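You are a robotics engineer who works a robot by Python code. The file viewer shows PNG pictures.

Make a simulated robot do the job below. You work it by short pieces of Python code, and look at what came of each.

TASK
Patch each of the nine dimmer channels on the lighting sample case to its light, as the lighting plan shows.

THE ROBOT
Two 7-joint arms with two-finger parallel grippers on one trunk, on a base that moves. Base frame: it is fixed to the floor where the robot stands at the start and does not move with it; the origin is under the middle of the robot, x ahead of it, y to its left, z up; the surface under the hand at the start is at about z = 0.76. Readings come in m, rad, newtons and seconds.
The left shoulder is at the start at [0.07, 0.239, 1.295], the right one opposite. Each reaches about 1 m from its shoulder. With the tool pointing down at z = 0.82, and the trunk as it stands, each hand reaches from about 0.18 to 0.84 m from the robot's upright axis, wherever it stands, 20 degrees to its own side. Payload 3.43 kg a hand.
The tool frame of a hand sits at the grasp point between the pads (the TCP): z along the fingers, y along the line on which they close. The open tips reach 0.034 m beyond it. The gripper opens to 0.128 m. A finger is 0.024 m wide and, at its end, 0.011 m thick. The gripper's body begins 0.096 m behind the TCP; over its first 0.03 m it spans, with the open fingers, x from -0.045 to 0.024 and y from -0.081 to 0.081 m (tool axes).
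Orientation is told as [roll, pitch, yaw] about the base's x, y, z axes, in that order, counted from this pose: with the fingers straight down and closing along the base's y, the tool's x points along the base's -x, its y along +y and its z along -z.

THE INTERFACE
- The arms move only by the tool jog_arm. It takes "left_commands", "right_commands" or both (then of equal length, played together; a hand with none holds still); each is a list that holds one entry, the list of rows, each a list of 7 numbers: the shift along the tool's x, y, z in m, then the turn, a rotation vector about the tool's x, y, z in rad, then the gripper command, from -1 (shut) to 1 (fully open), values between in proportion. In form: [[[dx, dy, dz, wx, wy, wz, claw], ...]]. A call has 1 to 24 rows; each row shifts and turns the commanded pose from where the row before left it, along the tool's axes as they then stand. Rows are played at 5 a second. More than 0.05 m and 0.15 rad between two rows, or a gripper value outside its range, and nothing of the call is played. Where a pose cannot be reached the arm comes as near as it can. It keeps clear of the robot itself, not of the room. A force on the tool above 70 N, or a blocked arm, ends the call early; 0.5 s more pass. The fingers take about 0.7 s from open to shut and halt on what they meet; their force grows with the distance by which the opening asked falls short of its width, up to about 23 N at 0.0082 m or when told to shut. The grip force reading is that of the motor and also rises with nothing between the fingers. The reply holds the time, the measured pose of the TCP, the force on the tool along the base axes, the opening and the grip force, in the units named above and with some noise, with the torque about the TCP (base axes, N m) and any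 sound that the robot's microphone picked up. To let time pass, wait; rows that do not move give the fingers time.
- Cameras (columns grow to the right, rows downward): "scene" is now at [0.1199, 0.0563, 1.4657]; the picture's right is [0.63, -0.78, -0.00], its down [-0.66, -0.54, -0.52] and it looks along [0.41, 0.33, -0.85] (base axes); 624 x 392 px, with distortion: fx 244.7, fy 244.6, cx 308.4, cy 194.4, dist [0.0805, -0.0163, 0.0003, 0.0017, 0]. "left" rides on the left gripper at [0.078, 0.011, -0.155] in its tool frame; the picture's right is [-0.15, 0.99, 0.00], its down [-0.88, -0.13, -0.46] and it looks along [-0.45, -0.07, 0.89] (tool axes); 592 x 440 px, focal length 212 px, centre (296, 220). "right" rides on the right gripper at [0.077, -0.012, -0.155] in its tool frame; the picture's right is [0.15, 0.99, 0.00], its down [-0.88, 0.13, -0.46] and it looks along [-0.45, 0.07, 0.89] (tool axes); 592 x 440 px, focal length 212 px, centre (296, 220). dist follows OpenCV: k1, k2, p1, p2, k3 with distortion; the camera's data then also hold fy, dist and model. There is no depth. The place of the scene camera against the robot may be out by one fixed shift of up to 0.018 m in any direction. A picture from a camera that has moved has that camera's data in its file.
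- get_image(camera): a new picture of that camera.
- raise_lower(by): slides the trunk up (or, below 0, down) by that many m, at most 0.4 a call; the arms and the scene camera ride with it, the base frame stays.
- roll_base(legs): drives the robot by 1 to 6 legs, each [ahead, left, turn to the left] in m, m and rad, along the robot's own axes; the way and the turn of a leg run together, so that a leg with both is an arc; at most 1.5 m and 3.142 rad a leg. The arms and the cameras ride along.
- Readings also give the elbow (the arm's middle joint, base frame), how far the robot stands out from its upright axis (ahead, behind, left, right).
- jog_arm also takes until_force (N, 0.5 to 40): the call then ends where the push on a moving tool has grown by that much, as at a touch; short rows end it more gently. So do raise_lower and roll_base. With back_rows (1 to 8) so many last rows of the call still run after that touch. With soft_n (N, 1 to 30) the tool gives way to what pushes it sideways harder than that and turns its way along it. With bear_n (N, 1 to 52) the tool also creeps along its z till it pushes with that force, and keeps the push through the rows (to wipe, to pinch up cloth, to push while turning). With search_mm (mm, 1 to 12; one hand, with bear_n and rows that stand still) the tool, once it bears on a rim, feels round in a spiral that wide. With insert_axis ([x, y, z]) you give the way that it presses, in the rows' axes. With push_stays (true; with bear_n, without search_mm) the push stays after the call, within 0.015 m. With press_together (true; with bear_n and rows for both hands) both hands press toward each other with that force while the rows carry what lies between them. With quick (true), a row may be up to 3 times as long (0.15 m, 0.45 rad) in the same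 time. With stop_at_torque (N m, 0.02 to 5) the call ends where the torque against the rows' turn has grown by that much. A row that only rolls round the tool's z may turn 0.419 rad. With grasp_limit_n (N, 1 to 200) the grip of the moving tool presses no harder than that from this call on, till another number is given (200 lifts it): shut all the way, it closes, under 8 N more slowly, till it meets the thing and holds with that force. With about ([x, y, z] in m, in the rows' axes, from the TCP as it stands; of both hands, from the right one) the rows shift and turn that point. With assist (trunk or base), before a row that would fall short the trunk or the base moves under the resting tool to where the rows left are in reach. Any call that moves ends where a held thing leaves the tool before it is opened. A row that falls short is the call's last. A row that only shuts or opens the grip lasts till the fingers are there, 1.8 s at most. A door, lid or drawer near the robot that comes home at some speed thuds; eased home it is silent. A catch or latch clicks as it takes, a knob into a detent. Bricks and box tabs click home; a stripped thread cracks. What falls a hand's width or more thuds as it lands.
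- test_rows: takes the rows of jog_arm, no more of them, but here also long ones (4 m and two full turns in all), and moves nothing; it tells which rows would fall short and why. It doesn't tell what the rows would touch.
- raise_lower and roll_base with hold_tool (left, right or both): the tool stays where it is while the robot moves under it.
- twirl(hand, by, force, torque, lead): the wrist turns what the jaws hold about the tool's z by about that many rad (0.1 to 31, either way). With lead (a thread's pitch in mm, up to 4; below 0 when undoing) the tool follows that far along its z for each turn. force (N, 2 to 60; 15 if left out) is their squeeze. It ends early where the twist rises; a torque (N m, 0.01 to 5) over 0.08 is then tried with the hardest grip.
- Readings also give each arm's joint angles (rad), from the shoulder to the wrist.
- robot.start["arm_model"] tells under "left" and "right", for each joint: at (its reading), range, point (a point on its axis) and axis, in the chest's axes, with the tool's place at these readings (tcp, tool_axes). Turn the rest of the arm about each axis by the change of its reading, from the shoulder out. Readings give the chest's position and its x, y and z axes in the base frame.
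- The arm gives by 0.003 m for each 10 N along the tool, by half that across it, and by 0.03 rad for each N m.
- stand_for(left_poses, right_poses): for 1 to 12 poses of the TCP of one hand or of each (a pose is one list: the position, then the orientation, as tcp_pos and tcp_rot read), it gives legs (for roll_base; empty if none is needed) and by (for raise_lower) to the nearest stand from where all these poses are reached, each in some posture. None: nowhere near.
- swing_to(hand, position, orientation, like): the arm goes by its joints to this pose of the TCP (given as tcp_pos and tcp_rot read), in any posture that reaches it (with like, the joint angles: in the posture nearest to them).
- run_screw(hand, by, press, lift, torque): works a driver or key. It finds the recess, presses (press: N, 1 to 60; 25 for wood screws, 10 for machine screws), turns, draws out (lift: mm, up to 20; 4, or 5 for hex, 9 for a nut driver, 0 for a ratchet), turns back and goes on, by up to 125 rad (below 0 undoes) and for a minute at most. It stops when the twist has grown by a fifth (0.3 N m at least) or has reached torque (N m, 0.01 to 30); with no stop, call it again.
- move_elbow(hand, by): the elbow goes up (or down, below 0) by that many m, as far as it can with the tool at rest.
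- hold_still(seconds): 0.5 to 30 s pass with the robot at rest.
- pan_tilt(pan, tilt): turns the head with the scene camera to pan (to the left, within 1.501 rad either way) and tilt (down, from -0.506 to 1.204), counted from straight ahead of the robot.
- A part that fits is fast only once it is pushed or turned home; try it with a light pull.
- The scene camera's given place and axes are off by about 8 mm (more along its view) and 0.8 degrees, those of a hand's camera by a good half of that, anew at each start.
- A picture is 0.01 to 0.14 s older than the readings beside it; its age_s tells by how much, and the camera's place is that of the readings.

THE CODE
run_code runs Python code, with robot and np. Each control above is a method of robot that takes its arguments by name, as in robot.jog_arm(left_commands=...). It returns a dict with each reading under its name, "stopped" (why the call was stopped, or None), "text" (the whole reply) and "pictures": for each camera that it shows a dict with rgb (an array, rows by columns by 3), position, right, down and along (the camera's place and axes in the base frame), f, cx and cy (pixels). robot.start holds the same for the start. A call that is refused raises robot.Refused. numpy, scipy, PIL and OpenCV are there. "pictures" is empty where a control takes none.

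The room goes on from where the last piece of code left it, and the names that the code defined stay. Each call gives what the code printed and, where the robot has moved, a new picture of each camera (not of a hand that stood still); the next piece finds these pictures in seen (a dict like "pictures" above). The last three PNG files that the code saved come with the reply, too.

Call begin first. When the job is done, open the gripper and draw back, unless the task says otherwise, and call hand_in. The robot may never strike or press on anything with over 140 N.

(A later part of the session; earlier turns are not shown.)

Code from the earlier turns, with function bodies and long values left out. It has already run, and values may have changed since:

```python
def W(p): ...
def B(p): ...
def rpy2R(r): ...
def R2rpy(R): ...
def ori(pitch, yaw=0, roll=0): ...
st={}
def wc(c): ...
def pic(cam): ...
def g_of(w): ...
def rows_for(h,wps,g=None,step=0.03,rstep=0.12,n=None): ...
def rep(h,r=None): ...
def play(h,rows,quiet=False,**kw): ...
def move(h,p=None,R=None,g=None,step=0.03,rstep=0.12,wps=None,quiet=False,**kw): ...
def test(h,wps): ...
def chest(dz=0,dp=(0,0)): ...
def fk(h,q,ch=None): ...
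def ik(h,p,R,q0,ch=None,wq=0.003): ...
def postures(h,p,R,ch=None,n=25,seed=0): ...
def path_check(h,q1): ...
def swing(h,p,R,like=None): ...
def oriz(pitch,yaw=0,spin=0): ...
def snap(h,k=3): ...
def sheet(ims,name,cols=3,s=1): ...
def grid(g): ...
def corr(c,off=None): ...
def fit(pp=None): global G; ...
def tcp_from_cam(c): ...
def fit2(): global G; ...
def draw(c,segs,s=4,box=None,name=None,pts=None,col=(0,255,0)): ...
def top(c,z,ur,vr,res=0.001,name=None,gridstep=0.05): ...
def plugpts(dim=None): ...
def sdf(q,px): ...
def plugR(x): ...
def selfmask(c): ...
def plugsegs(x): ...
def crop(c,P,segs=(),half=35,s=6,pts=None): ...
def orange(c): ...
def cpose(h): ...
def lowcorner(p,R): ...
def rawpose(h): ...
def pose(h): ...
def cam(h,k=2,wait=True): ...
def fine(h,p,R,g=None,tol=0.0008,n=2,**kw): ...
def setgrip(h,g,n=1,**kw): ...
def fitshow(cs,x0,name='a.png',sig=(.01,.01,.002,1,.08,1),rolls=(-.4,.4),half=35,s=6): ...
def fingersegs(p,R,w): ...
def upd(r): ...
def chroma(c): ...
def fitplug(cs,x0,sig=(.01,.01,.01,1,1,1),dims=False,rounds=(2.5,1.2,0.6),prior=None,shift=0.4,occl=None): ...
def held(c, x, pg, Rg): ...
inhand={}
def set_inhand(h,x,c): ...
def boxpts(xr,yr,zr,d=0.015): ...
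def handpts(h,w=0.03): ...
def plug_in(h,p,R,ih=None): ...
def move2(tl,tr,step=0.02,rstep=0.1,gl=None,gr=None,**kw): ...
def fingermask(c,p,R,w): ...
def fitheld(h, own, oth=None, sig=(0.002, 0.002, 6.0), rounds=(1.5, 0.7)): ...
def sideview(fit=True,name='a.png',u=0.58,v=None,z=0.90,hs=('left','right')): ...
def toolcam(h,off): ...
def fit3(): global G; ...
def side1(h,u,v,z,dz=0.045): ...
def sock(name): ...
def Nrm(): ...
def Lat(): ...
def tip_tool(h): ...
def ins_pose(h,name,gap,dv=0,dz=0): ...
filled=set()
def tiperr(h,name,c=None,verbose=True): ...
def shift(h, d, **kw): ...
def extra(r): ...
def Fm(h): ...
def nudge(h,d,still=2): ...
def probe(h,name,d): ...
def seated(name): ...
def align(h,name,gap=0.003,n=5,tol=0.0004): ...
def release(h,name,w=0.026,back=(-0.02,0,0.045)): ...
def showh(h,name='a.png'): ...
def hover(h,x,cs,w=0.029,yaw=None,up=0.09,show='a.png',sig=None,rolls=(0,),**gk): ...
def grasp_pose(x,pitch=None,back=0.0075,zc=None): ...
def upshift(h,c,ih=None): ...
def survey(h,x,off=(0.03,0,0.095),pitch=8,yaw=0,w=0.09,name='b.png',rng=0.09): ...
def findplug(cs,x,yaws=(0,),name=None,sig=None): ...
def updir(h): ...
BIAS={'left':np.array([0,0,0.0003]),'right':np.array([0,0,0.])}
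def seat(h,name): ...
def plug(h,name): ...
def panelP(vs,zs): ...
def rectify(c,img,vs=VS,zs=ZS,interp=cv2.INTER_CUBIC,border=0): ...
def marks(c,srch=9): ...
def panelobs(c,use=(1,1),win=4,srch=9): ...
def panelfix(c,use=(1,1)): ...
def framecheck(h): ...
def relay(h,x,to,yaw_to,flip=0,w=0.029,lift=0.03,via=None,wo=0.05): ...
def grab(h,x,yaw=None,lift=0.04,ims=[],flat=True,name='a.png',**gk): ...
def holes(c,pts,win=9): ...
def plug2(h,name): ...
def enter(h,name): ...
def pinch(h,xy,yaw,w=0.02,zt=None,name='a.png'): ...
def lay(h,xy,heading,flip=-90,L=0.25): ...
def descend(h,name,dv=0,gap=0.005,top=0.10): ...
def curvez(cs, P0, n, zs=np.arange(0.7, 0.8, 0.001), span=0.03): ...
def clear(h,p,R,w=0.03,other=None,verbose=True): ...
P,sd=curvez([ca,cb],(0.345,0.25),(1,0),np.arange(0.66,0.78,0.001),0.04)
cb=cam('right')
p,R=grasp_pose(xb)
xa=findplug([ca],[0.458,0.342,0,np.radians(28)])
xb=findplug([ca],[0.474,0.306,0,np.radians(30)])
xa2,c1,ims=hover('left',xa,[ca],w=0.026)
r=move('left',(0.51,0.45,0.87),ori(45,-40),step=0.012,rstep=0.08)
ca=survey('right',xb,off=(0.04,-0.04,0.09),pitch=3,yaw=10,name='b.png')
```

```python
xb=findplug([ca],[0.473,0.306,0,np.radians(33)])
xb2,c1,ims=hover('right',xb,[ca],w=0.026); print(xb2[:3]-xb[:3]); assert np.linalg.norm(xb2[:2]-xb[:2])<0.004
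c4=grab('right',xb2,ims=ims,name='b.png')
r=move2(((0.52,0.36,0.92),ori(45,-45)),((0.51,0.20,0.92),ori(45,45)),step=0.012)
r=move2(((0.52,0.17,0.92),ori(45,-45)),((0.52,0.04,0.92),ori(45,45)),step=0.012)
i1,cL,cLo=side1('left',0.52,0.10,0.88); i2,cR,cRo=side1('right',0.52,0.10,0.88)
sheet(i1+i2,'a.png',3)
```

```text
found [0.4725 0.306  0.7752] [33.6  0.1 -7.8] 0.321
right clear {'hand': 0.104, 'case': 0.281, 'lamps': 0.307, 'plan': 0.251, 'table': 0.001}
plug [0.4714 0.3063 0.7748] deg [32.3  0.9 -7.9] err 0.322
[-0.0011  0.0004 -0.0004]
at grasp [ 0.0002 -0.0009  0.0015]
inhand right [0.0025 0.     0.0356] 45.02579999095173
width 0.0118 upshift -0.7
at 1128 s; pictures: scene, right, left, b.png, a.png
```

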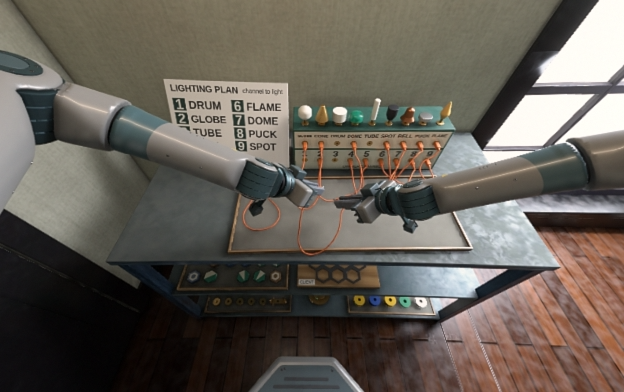

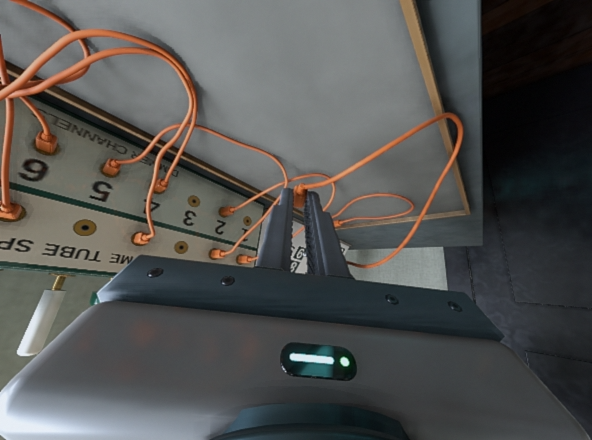

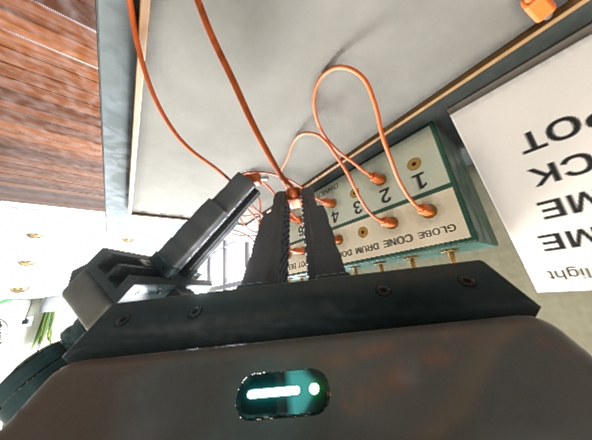

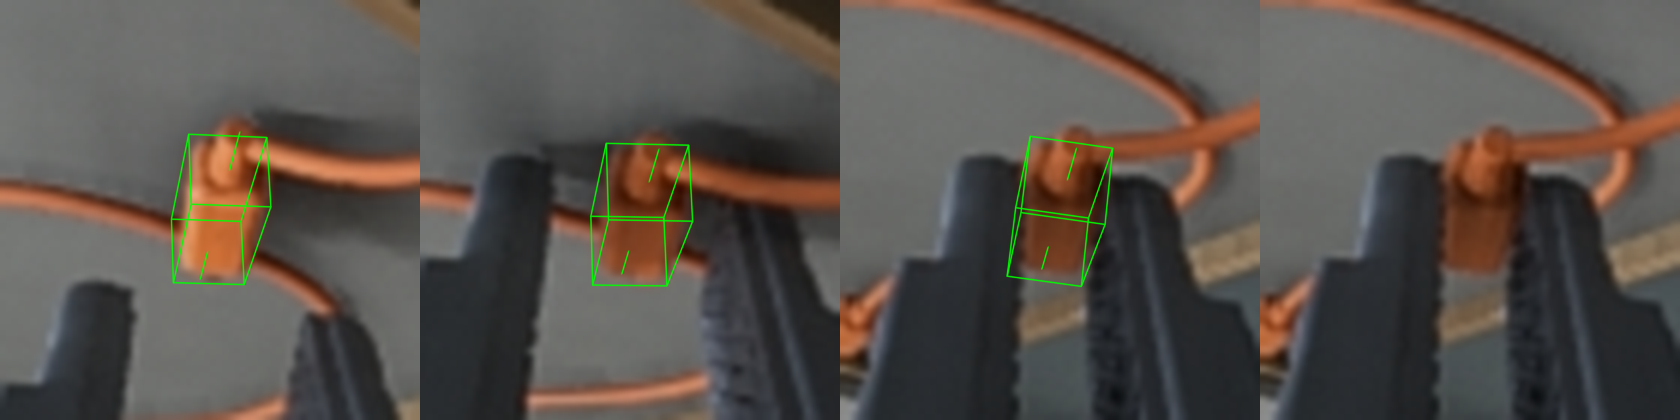

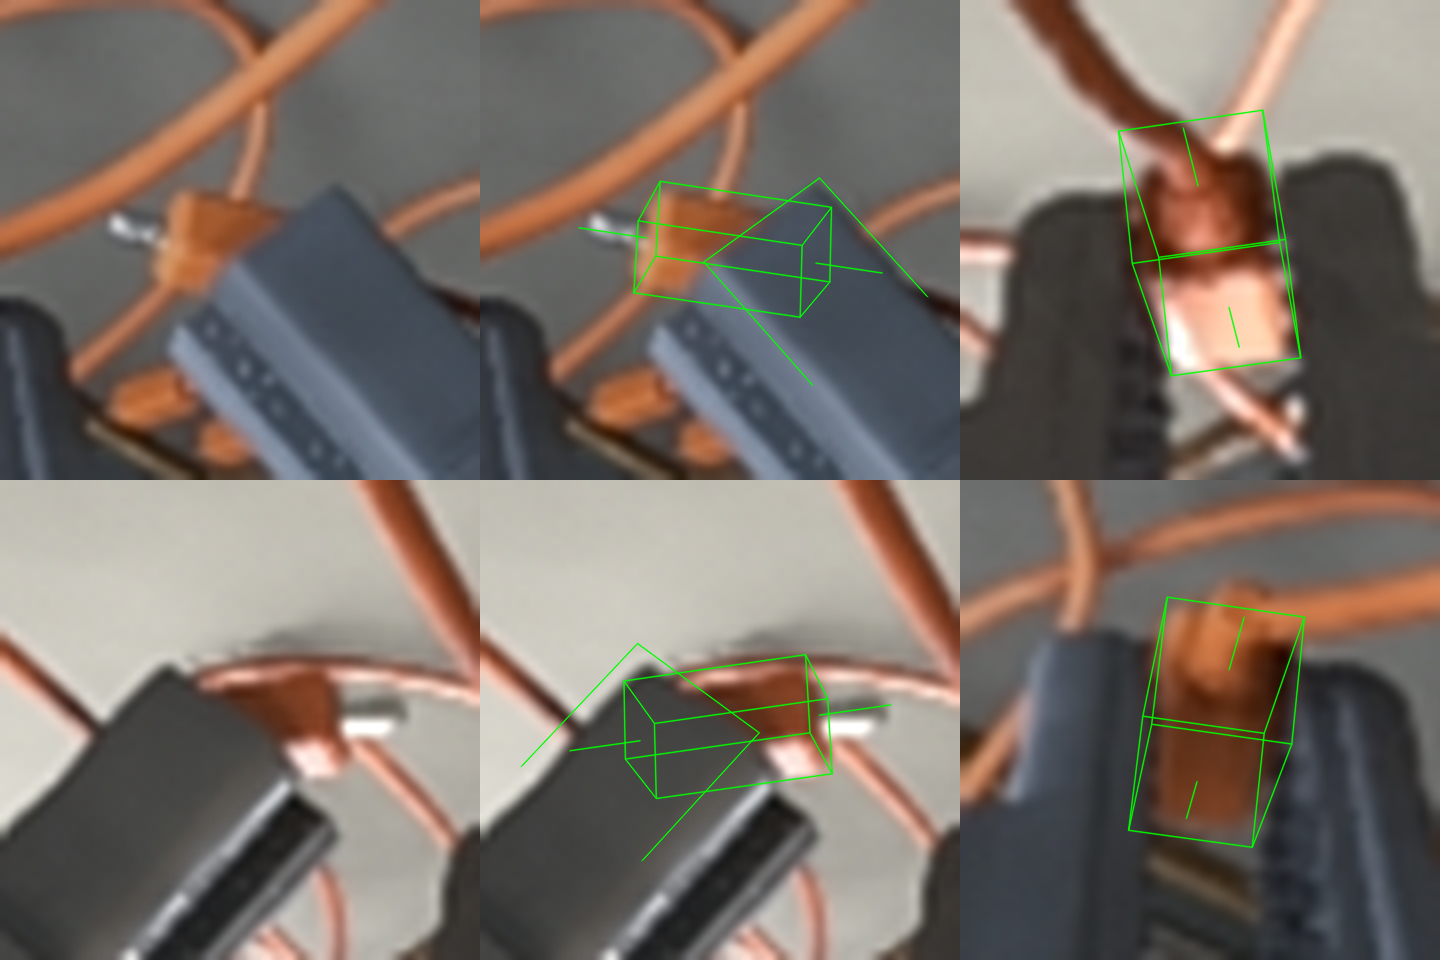

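```python
tip=tip_tool('left')-0.0003*updir('left'); inhand['left'][1]=49.5; a=np.radians(49.5); inhand['left'][0]=tip-0.024*np.array([-np.cos(a),0,np.sin(a)]); print(inhand['left'])
BIAS['right']=np.array([0,0.0001,0.0004])
p,R=ins_pose('left','L3',0.006); pr=np.array([0.62,-0.115,0.95]); Rr2=ori(45,45)
clear('left',p,R,other=(pr,Rr2)); clear('left',p+[0,0,.1],R,other=(pr,Rr2))
r=move2(((0.54,0.13,0.95),ori(45,-20)),((0.53,-0.06,0.95),Rr2),step=0.012)
r=move2((p+[-0.03,0,0.10],R),(pr,Rr2),step=0.012)
ok=descend('left','L3',gap=0.006)
if ok:
    ok,im=plug2('left','L3'); sheet([im],'b.png',1)
```

```text
[array([0.0017, 0.    , 0.0349]), 49.5]
left clear {'hand': 0.065, 'case': 0.02, 'lamps': 0.074, 'plan': 0.133, 'table': 0.04}
left clear {'hand': 0.081, 'case': 0.02, 'lamps': 0.027, 'plan': 0.145, 'table': 0.14}
left L3 tip mm (in,left,up) [-7.4  0.5 99.7] by arm [-7.4  0.6 98.7] n 20 ang [-0.1 -0.1 -0.2] F [ 0.4  0.6 -0.5]
left L3 tip mm (in,left,up) [-5.3 -1.1 51. ] by arm [-5.6 -1.5 51.1] n 16 ang [-0.1  0.3  0.2] F [-0.1  0.9 -0.1]
left L3 tip mm (in,left,up) [-6.1  1.2 24.8] by arm [-5.7  1.4 25.4] n 15 ang [-0.1 -0.2  0.3] F [ 0.   0.1 -0.1]
left L3 tip mm (in,left,up) [-6.9 -0.8 -1. ] by arm [-7.2  0.3  0.1] n 10 ang [-0.1 -0.3 -0.2] F [-0.1  0.6 -0.5]
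 aligned [-2.5 -0.6 -0.1] iters 4 F [-0.3  0.1 -0.1]
 touch [ 0.3 -0.2  0.3] F [-0.   0.4  0.1] True []
at 1153 s; pictures: scene, right, left, a.png, b.png
```

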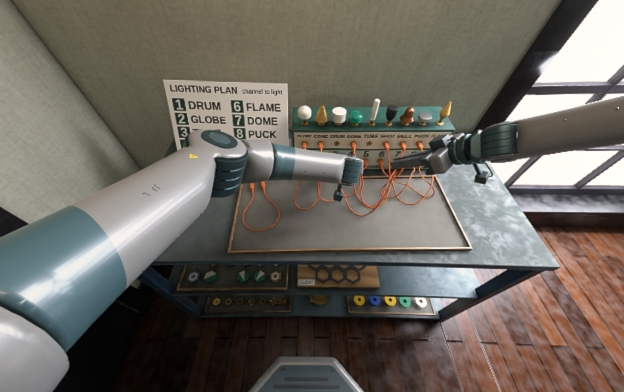

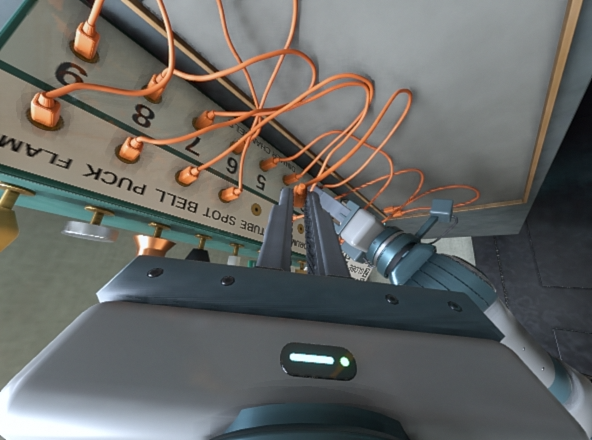

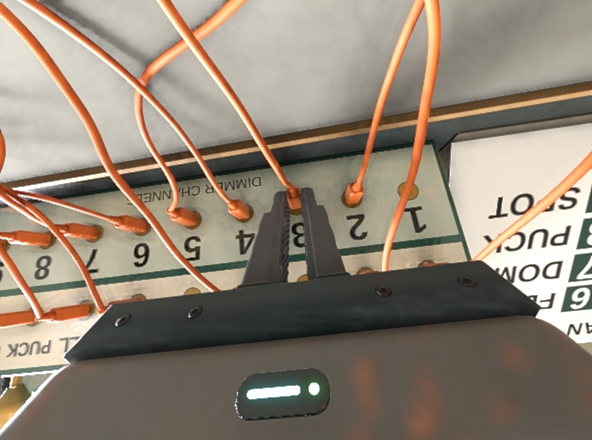

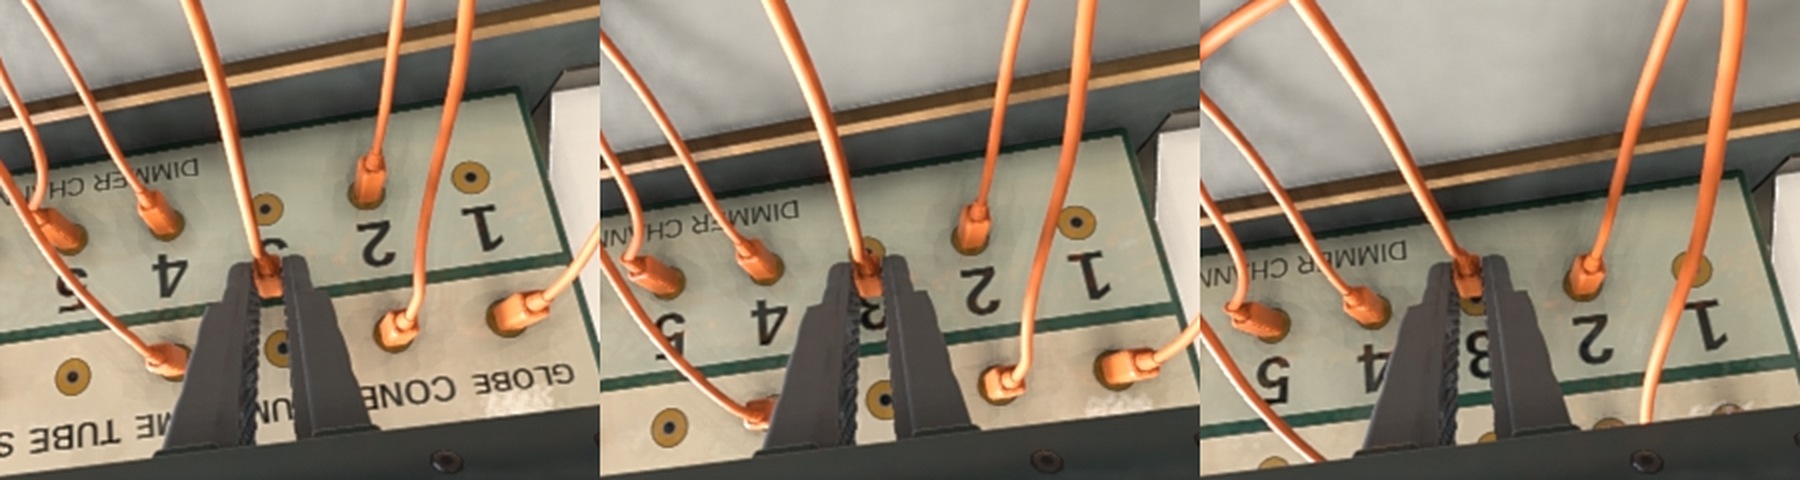

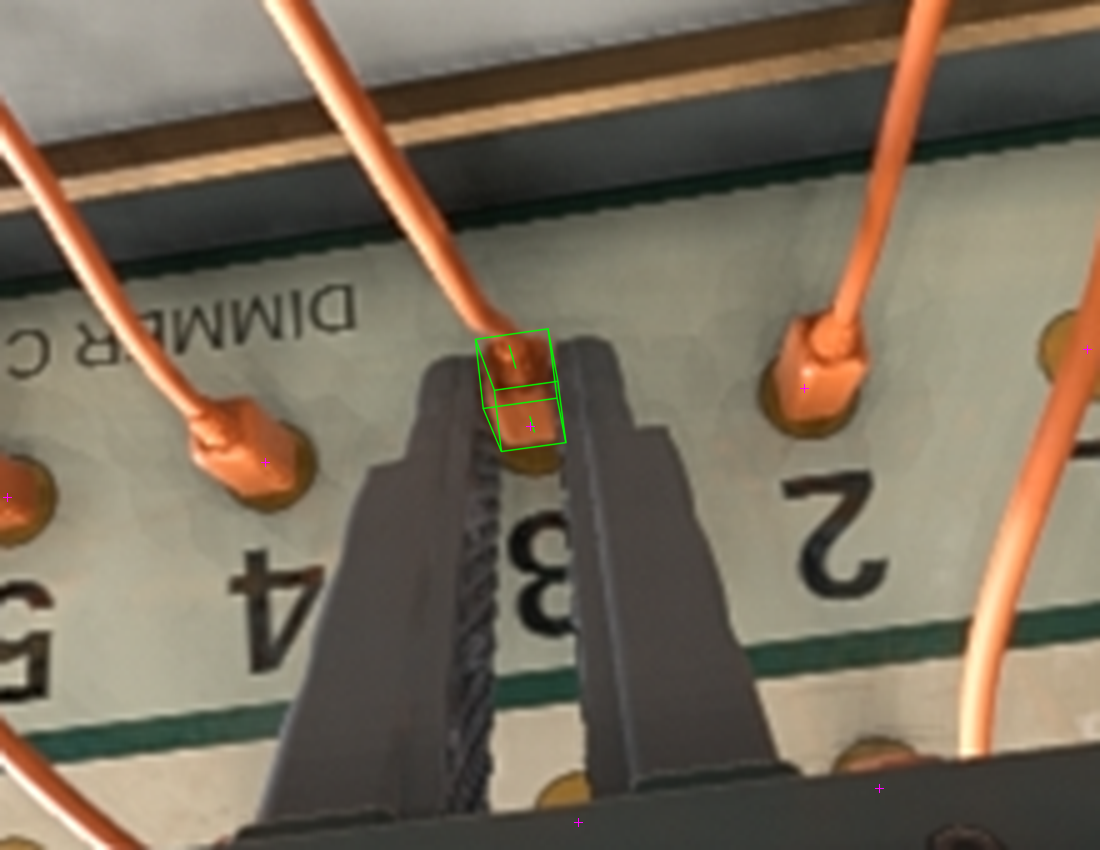

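```python
import inspect
print(pose('left')); print(pose('right')); print(filled); print(inhand); print(BIAS)
```

```text
(array([0.7211, 0.0677, 0.8396]), array([[-0.6535, -0.013 ,  0.7568],
       [-0.0114,  0.9999,  0.0073],
       [-0.7569, -0.0039, -0.6536]]))
(array([ 0.62  , -0.1154,  0.9507]), array([[-0.5025, -0.7067,  0.498 ],
       [-0.4966,  0.7075,  0.5029],
       [-0.7077,  0.0054, -0.7065]]))
{'L2', 'U1', 'L7', 'L5', 'U4', 'L8', 'U7', 'L6', 'U9', 'L4', 'L9', 'U2', 'U8', 'U6'}
{'left': [array([0.0017, 0.    , 0.0349]), 49.5], 'right': [array([0.0025, 0.    , 0.0356]), np.float64(45.02579999095173)]}
{'left': array([ 0.    , -0.0001,  0.0005]), 'right': array([0.    , 0.0001, 0.0004])}
at 1153 s; pictures: none, as the robot has not moved
```

```python
for k in range(3):
    e,F,r,c=probe('left','L3',(0.001,0,0))
    if -F[0]>9: break
im=showh('left',None); sheet([im],'a.png',1)
```

```text
[1. 0. 0.] tip [ 0.9 -0.2  0.3] F [-1.8 -1.  -0.2] 
   [1. 0. 0.] tip [ 1.3 -0.2  0.3] F [-2.6 -0.4  0.1] 
   [1. 0. 0.] tip [ 1.7 -0.2  0.3] F [-2.9 -0.5  0.7]
at 1156 s; pictures: scene, a.png
```

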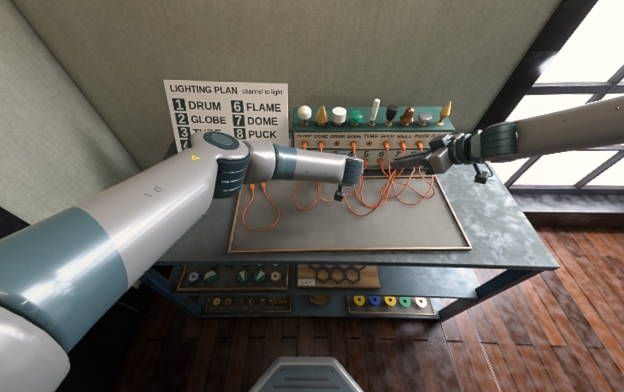

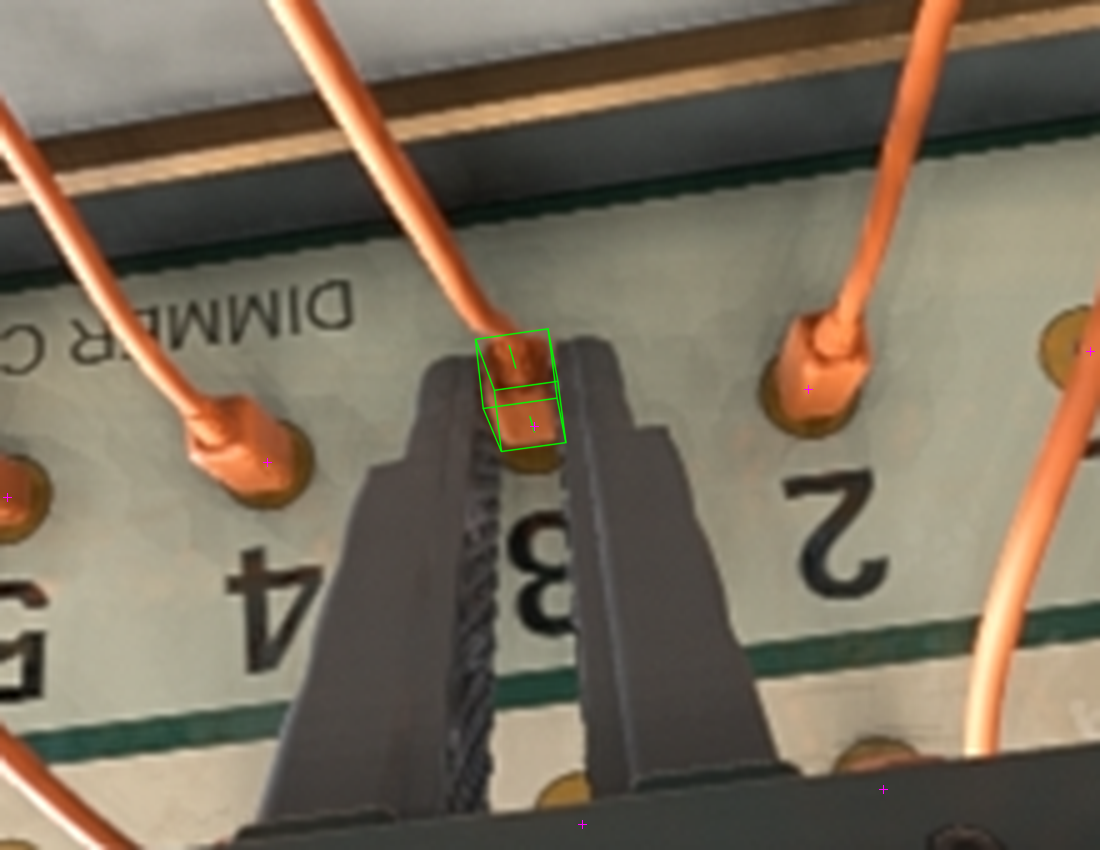

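```python
ok=seat('left','L3'); print(ok)
im=showh('left',None); sheet([im],'a.png',1)
```

```text
pushed [ 9.1 -0.2  0.3] [-13.5   1.1   3. ]
 depth/force: 3.6/-6 4.3/-9 5.2/-10 8.1/-8[heard: snap] 9.0/-10 9.1/-14 9.0/-7 9.0/-1 9.0/4 8.9/-2
 snap True held True tip [ 8.9 -0.2  0.4] [-1.8 -3.   1. ]
True
at 1165 s; pictures: scene, left, a.png
```

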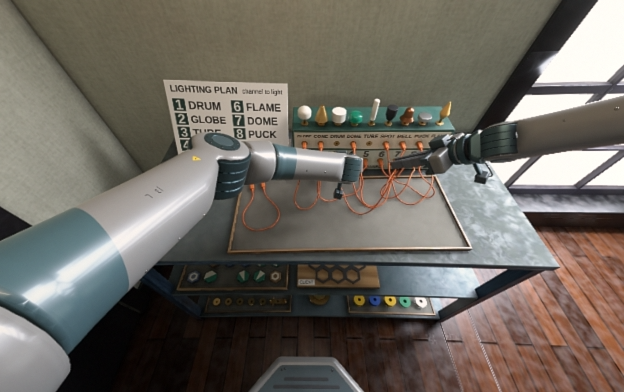

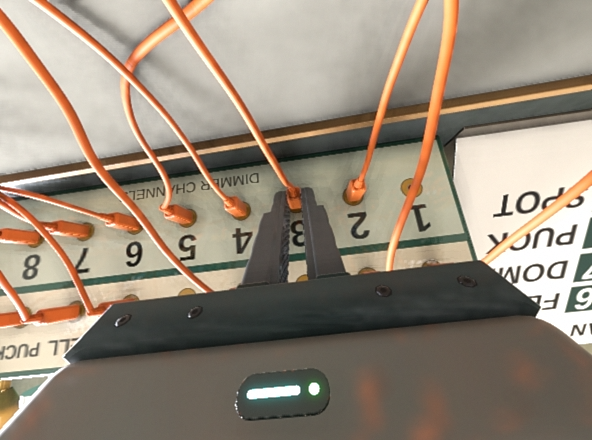

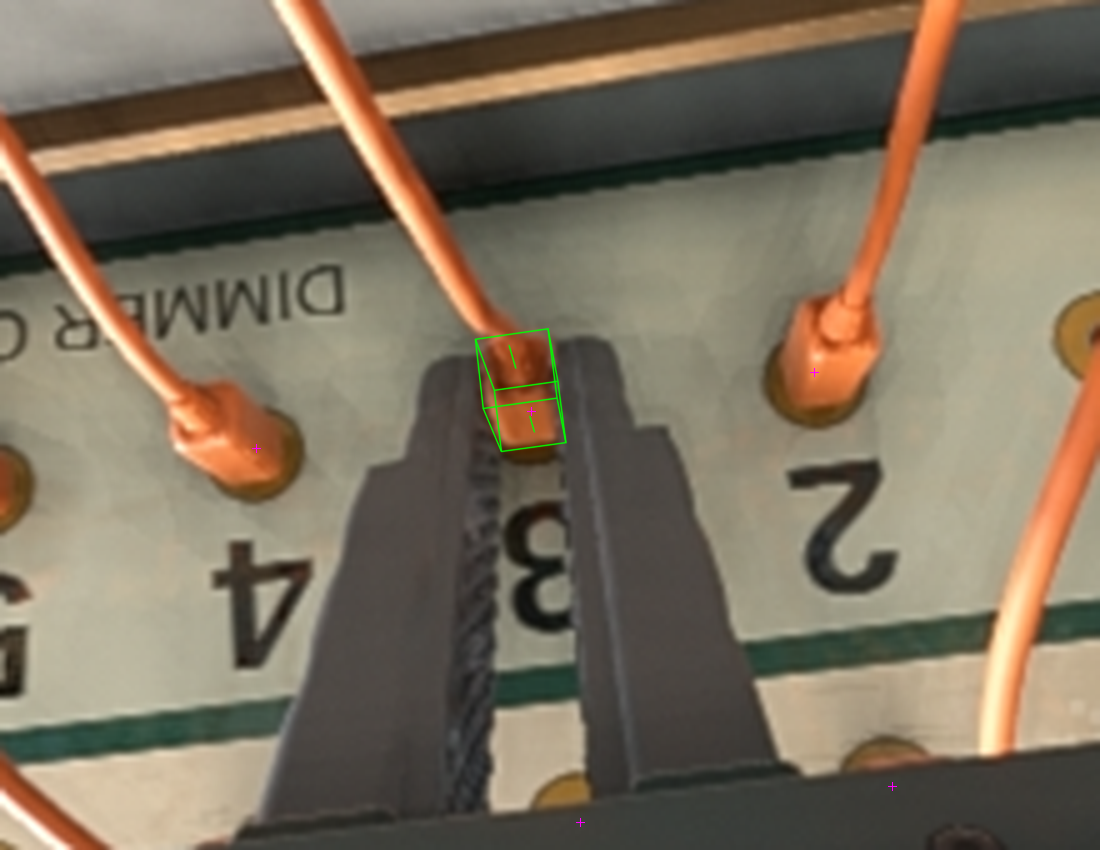

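```python
r=release('left','L3',w=0.024,back=(-0.012,0,0.05)); print(r['stopped'])
p,R=pose('left')
r=move('left',p+[-0.015,0,0.05],R,step=0.008,until_force=5,quiet=True); print(r['stopped'],pose('left')[0])
```

```text
None
None [0.7023 0.0669 0.9402]
at 1171 s; pictures: scene, left
```

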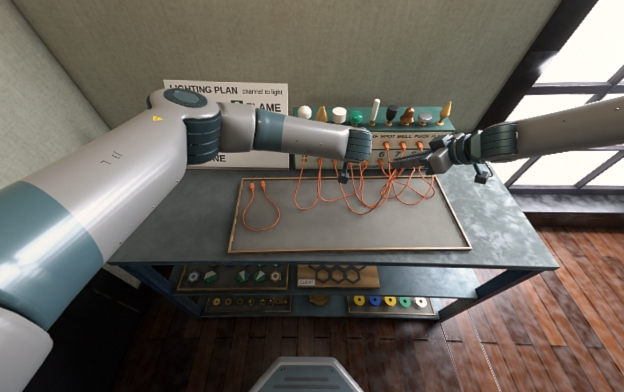

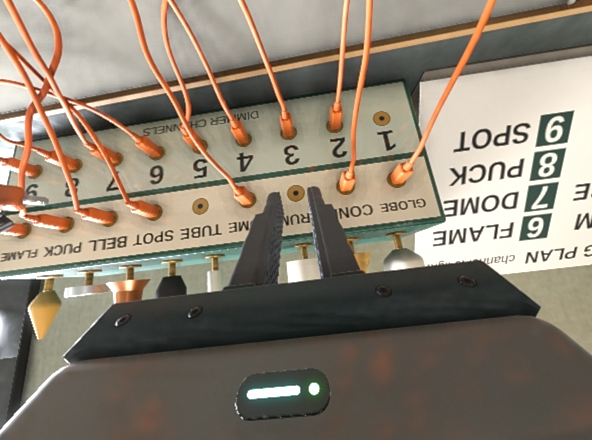

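```python
p,R=pose('left')
r=move('left',wps=[(p+[-0.04,0.02,0.06],R),(np.array([0.55,0.35,1.02]),ori(30,-20))],step=0.02,rstep=0.1,quiet=True); print(r['stopped'],pose('left')[0])
p,R=ins_pose('right','U5',0.010)
print(p, test('right',[(p+[-0.04,0,0.025],R),(p+[0,0,.01],R),(p,R)]))
r=move('right',wps=[(p+[-0.04,0,0.025],R)],step=0.012,rstep=0.08)
e,c=tiperr('right','U5')
im=showh('right',None); sheet([im],'a.png',1)
```

```text
None [0.5502 0.351  1.0176]
[ 0.7135 -0.0473  0.9218] every row is in reach
right pos [ 0.6733 -0.0454  0.9456] z [ 0.7094  0.0139 -0.7047] y [-0.0194  0.9998  0.0002] F [1.2 0.  0.6] w 0.0118 gf 23.3 elbow [ 0.362 -0.316  1.268]
right U5 tip mm (in,left,up) [-49.8   2.6  24.9] by arm [-50.1   2.8  23.8] n 19 ang [0.3 0.2 0.1] F [ 0.1 -0.3  0.3]
at 1179 s; pictures: scene, right, left, a.png
```

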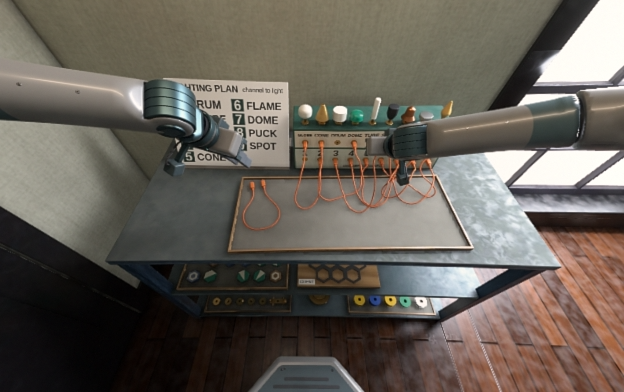

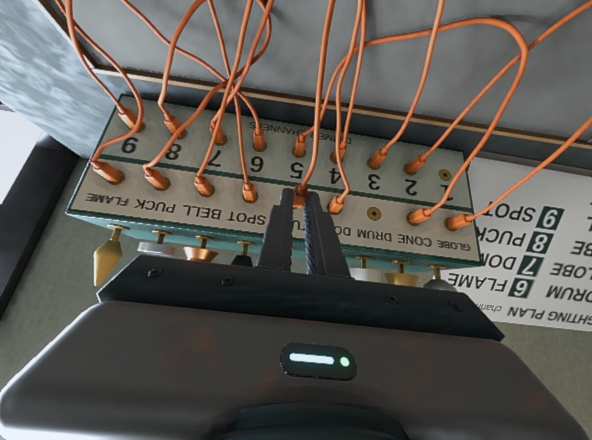

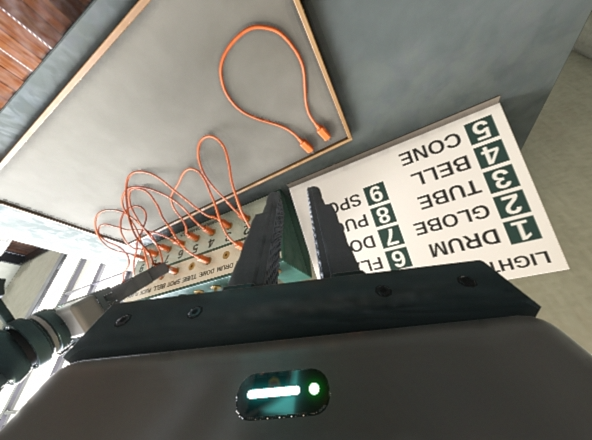

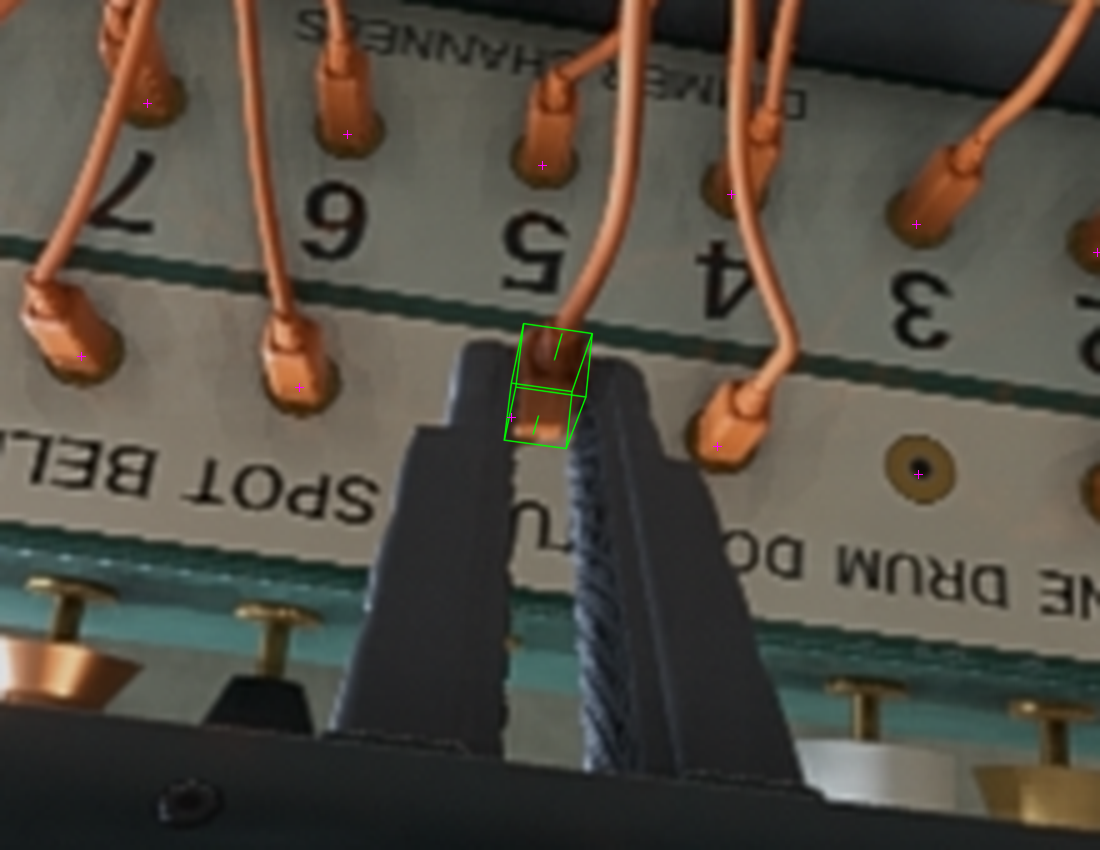

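```python
p,R=ins_pose('right','U5',0.010)
r=move('right',wps=[(p+[0,0,.012],R),(p,R)],step=0.008,rstep=0.08,until_force=5,quiet=True); print(r['stopped'])
if not r['stopped']:
    ok,im=plug2('right','U5'); print(ok); sheet([im],'a.png',1)
```

```text
None
 aligned [-3.  -0.2  0.4] iters 1 F [-0.3  0.1 -0.2]
 touch [ 4.  -0.2  0.8] F [-0.2  1.3  0.2] True []
 pushed [10.2 -0.2  0.7] [-13.8   1.    2.5]
 depth/force: 4.0/-4 5.2/-7 6.2/-10 9.2/-8[heard: snap] 10.1/-10 10.2/-14 10.2/-8 10.1/0 10.1/4 10.1/1
 snap True held True tip [10.1 -0.1  0.8] [1.1 0.1 0.7]
True
at 1196 s; pictures: scene, right, a.png
```

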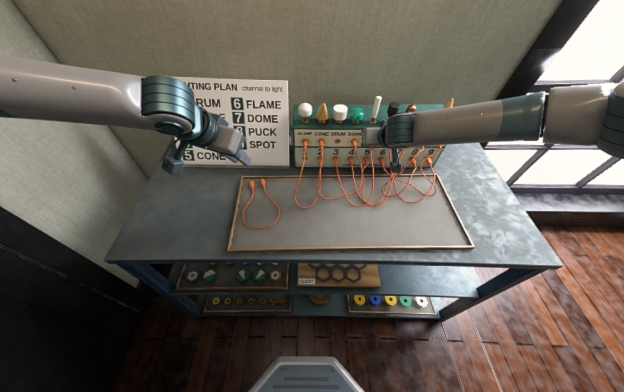

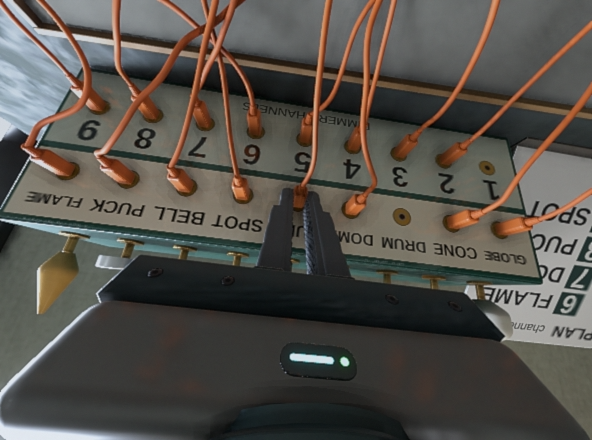

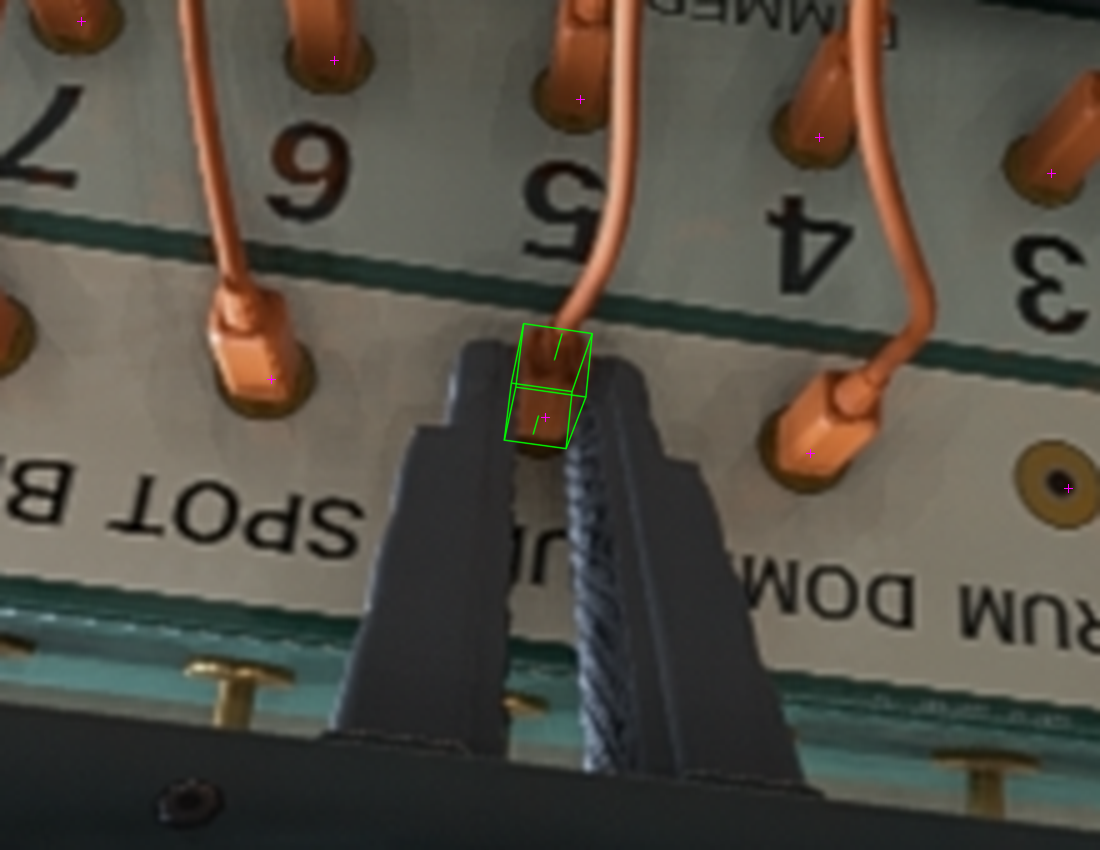

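```python
r=release('right','U5',w=0.024); print(r['stopped'])
p,R=pose('right')
r=move('right',wps=[(p+[-0.04,0,0.04],R),(np.array([0.58,-0.12,1.03]),ori(30,20))],step=0.015,rstep=0.1,quiet=True); print(r['stopped'],pose('right')[0])
```

```text
None
None [ 0.5797 -0.1191  1.0298]
at 1203 s; pictures: scene, right
```

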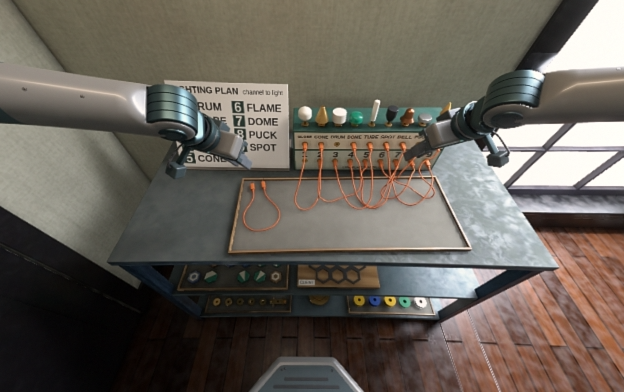

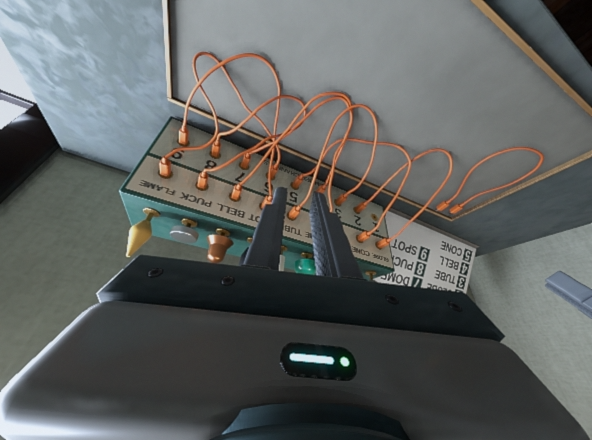

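```python
c=survey('left',[0.52,0.33],off=(0.03,0,0.12),pitch=8,yaw=0,name=None)
top(c,0.769,(0.42,0.74),(0.05,0.44),0.0005,'a.png',gridstep=.02)
top(pic('scene'),0.769,(0.38,0.8),(-0.33,0.44),0.0007,'b.png',gridstep=.05);
```

```text
at 1205 s; pictures: scene, left, a.png, b.png
```

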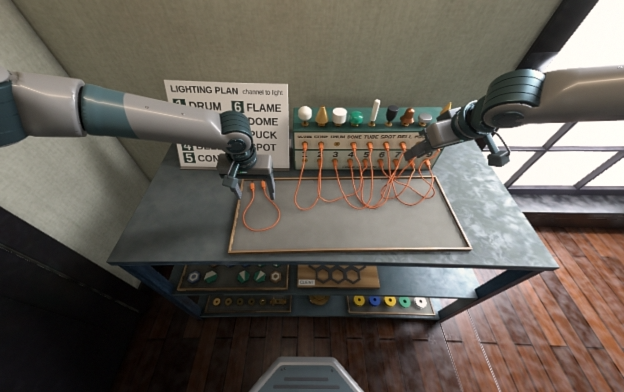

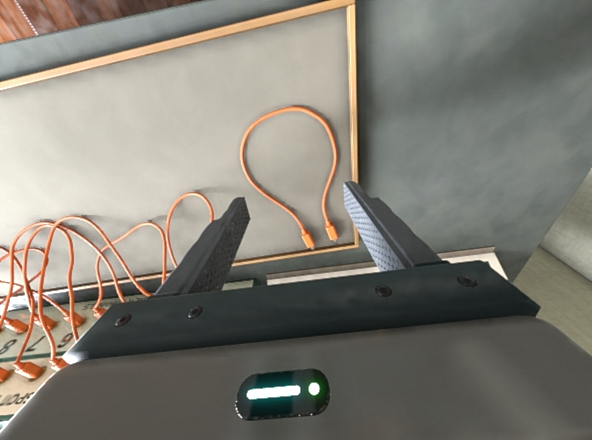

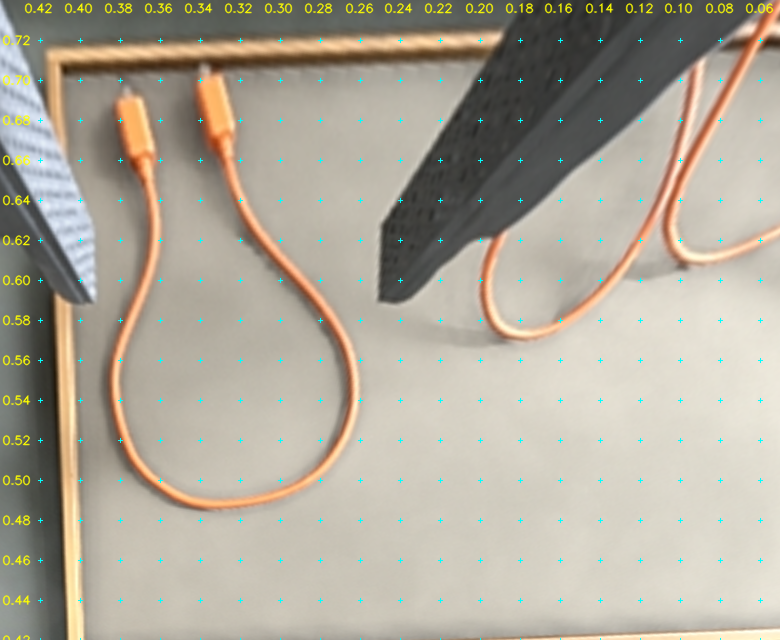

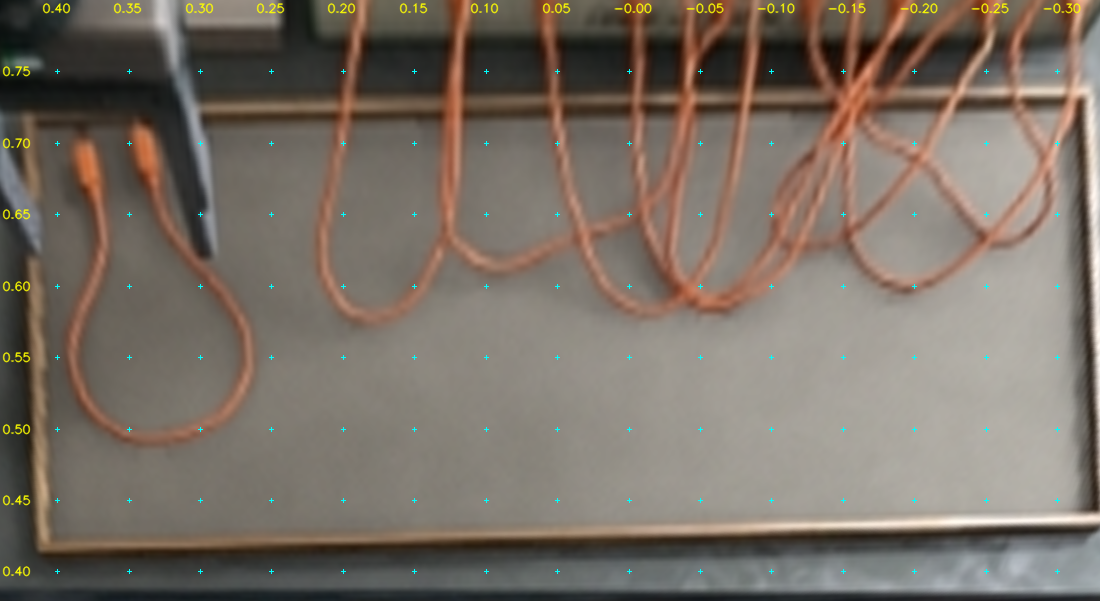

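```python
xl=findplug([c],[0.672,0.372,0,np.radians(10)],name='a.png')
xr=findplug([c],[0.682,0.333,0,np.radians(10)],name='b.png')
for h,x in(('left',xl),('right',xr),('left',xr)):
    p,R=grasp_pose(x); print(h,p); clear(h,p,R,0.029,other=(np.array([0.4,0.6 if h=='right' else -0.3,1.1]),ori(0,0)))
    print(test(h,[(p+[0,0,.09],R),(p,R)]))
```

```text
found [0.668  0.3719 0.7748] [17.5  0.4  6.4] 0.199
found [0.6902 0.335  0.775 ] [5.4 1.  4. ] 0.466
left [0.646  0.365  0.8005]
left clear {'hand': 0.517, 'case': 0.14, 'lamps': 0.15, 'plan': 0.06, 'table': 0.001}
every row is in reach
right [0.6672 0.3328 0.8005]
right clear {'hand': 0.2, 'case': 0.104, 'lamps': 0.139, 'plan': 0.043, 'table': 0.001}
right hand would fall short: row 1, 2 (row 1: the arm would meet the other arm; short by 0.09 m and 0.07 rad; the last pose is in reach with the trunk moved by -0.35 m; with assist the robot looks for a place from which the rows are in reach)
left [0.6672 0.3328 0.8005]
left clear {'hand': 0.523, 'case': 0.104, 'lamps': 0.139, 'plan': 0.043, 'table': 0.001}
every row is in reach
at 1205 s; pictures: scene, a.png, b.png
```

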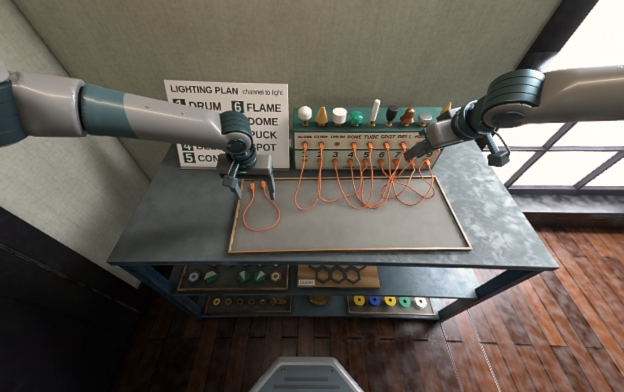

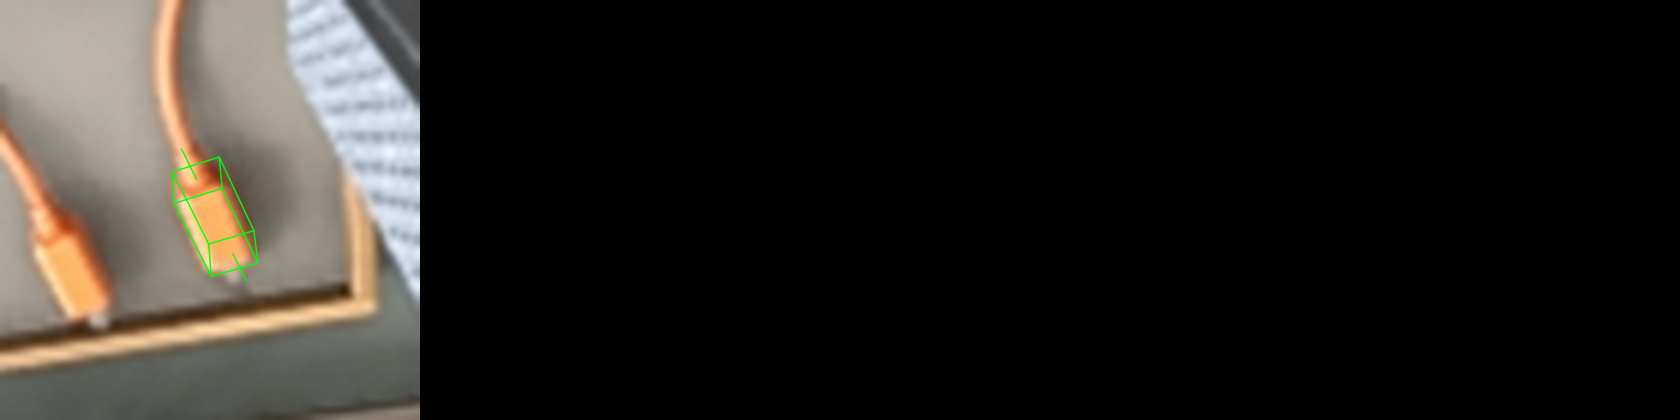

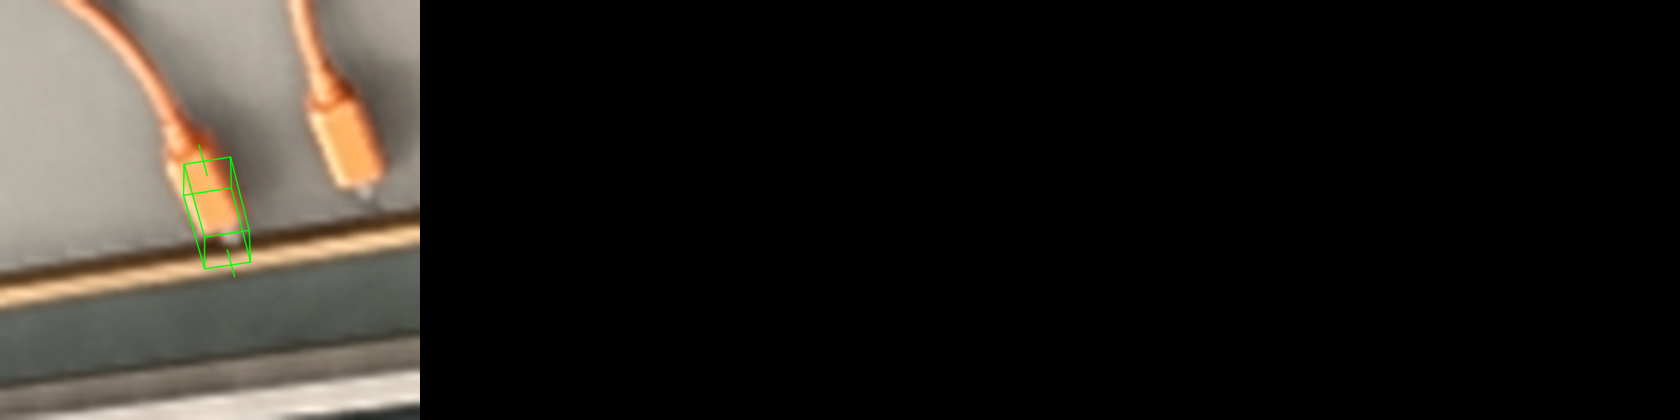

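```python
pl=np.array([0.52,0.58,1.0]); Rl=ori(30,-10)
print(test('left',[(np.array([0.54,0.36,1.0]),ori(15,0)),(pl,Rl)]))
move('left',wps=[(np.array([0.54,0.36,1.0]),ori(15,0)),(pl,Rl)],step=0.025)
xr=np.array([0.679,0.333,0.7745,np.radians(14),0,0])
p,R=grasp_pose(xr); clear('right',p,R,0.029)
print(test('right',[(np.array([0.6,0.15,1.0]),ori(30,15)),(np.array([0.66,0.335,0.87]),ori(20,10)),(p+[0,0,.09],R),(p,R)]))
print(st['left_elbow'] if 'left_elbow' in st else [k for k in st])
```

```text
every row is in reach
left pos [0.5204 0.5824 0.9979] z [ 0.488  -0.0852 -0.8687] y [0.1725 0.985  0.0004] F [0.3 0.5 0.3] w 0.0901 gf 0.1 elbow [0.15  0.806 1.303]
right clear {'hand': 0.142, 'case': 0.109, 'lamps': 0.135, 'plan': 0.051, 'table': 0.001}
every row is in reach
[-0.1709, 0.802, 1.3028]
at 1209 s; pictures: scene, left
```

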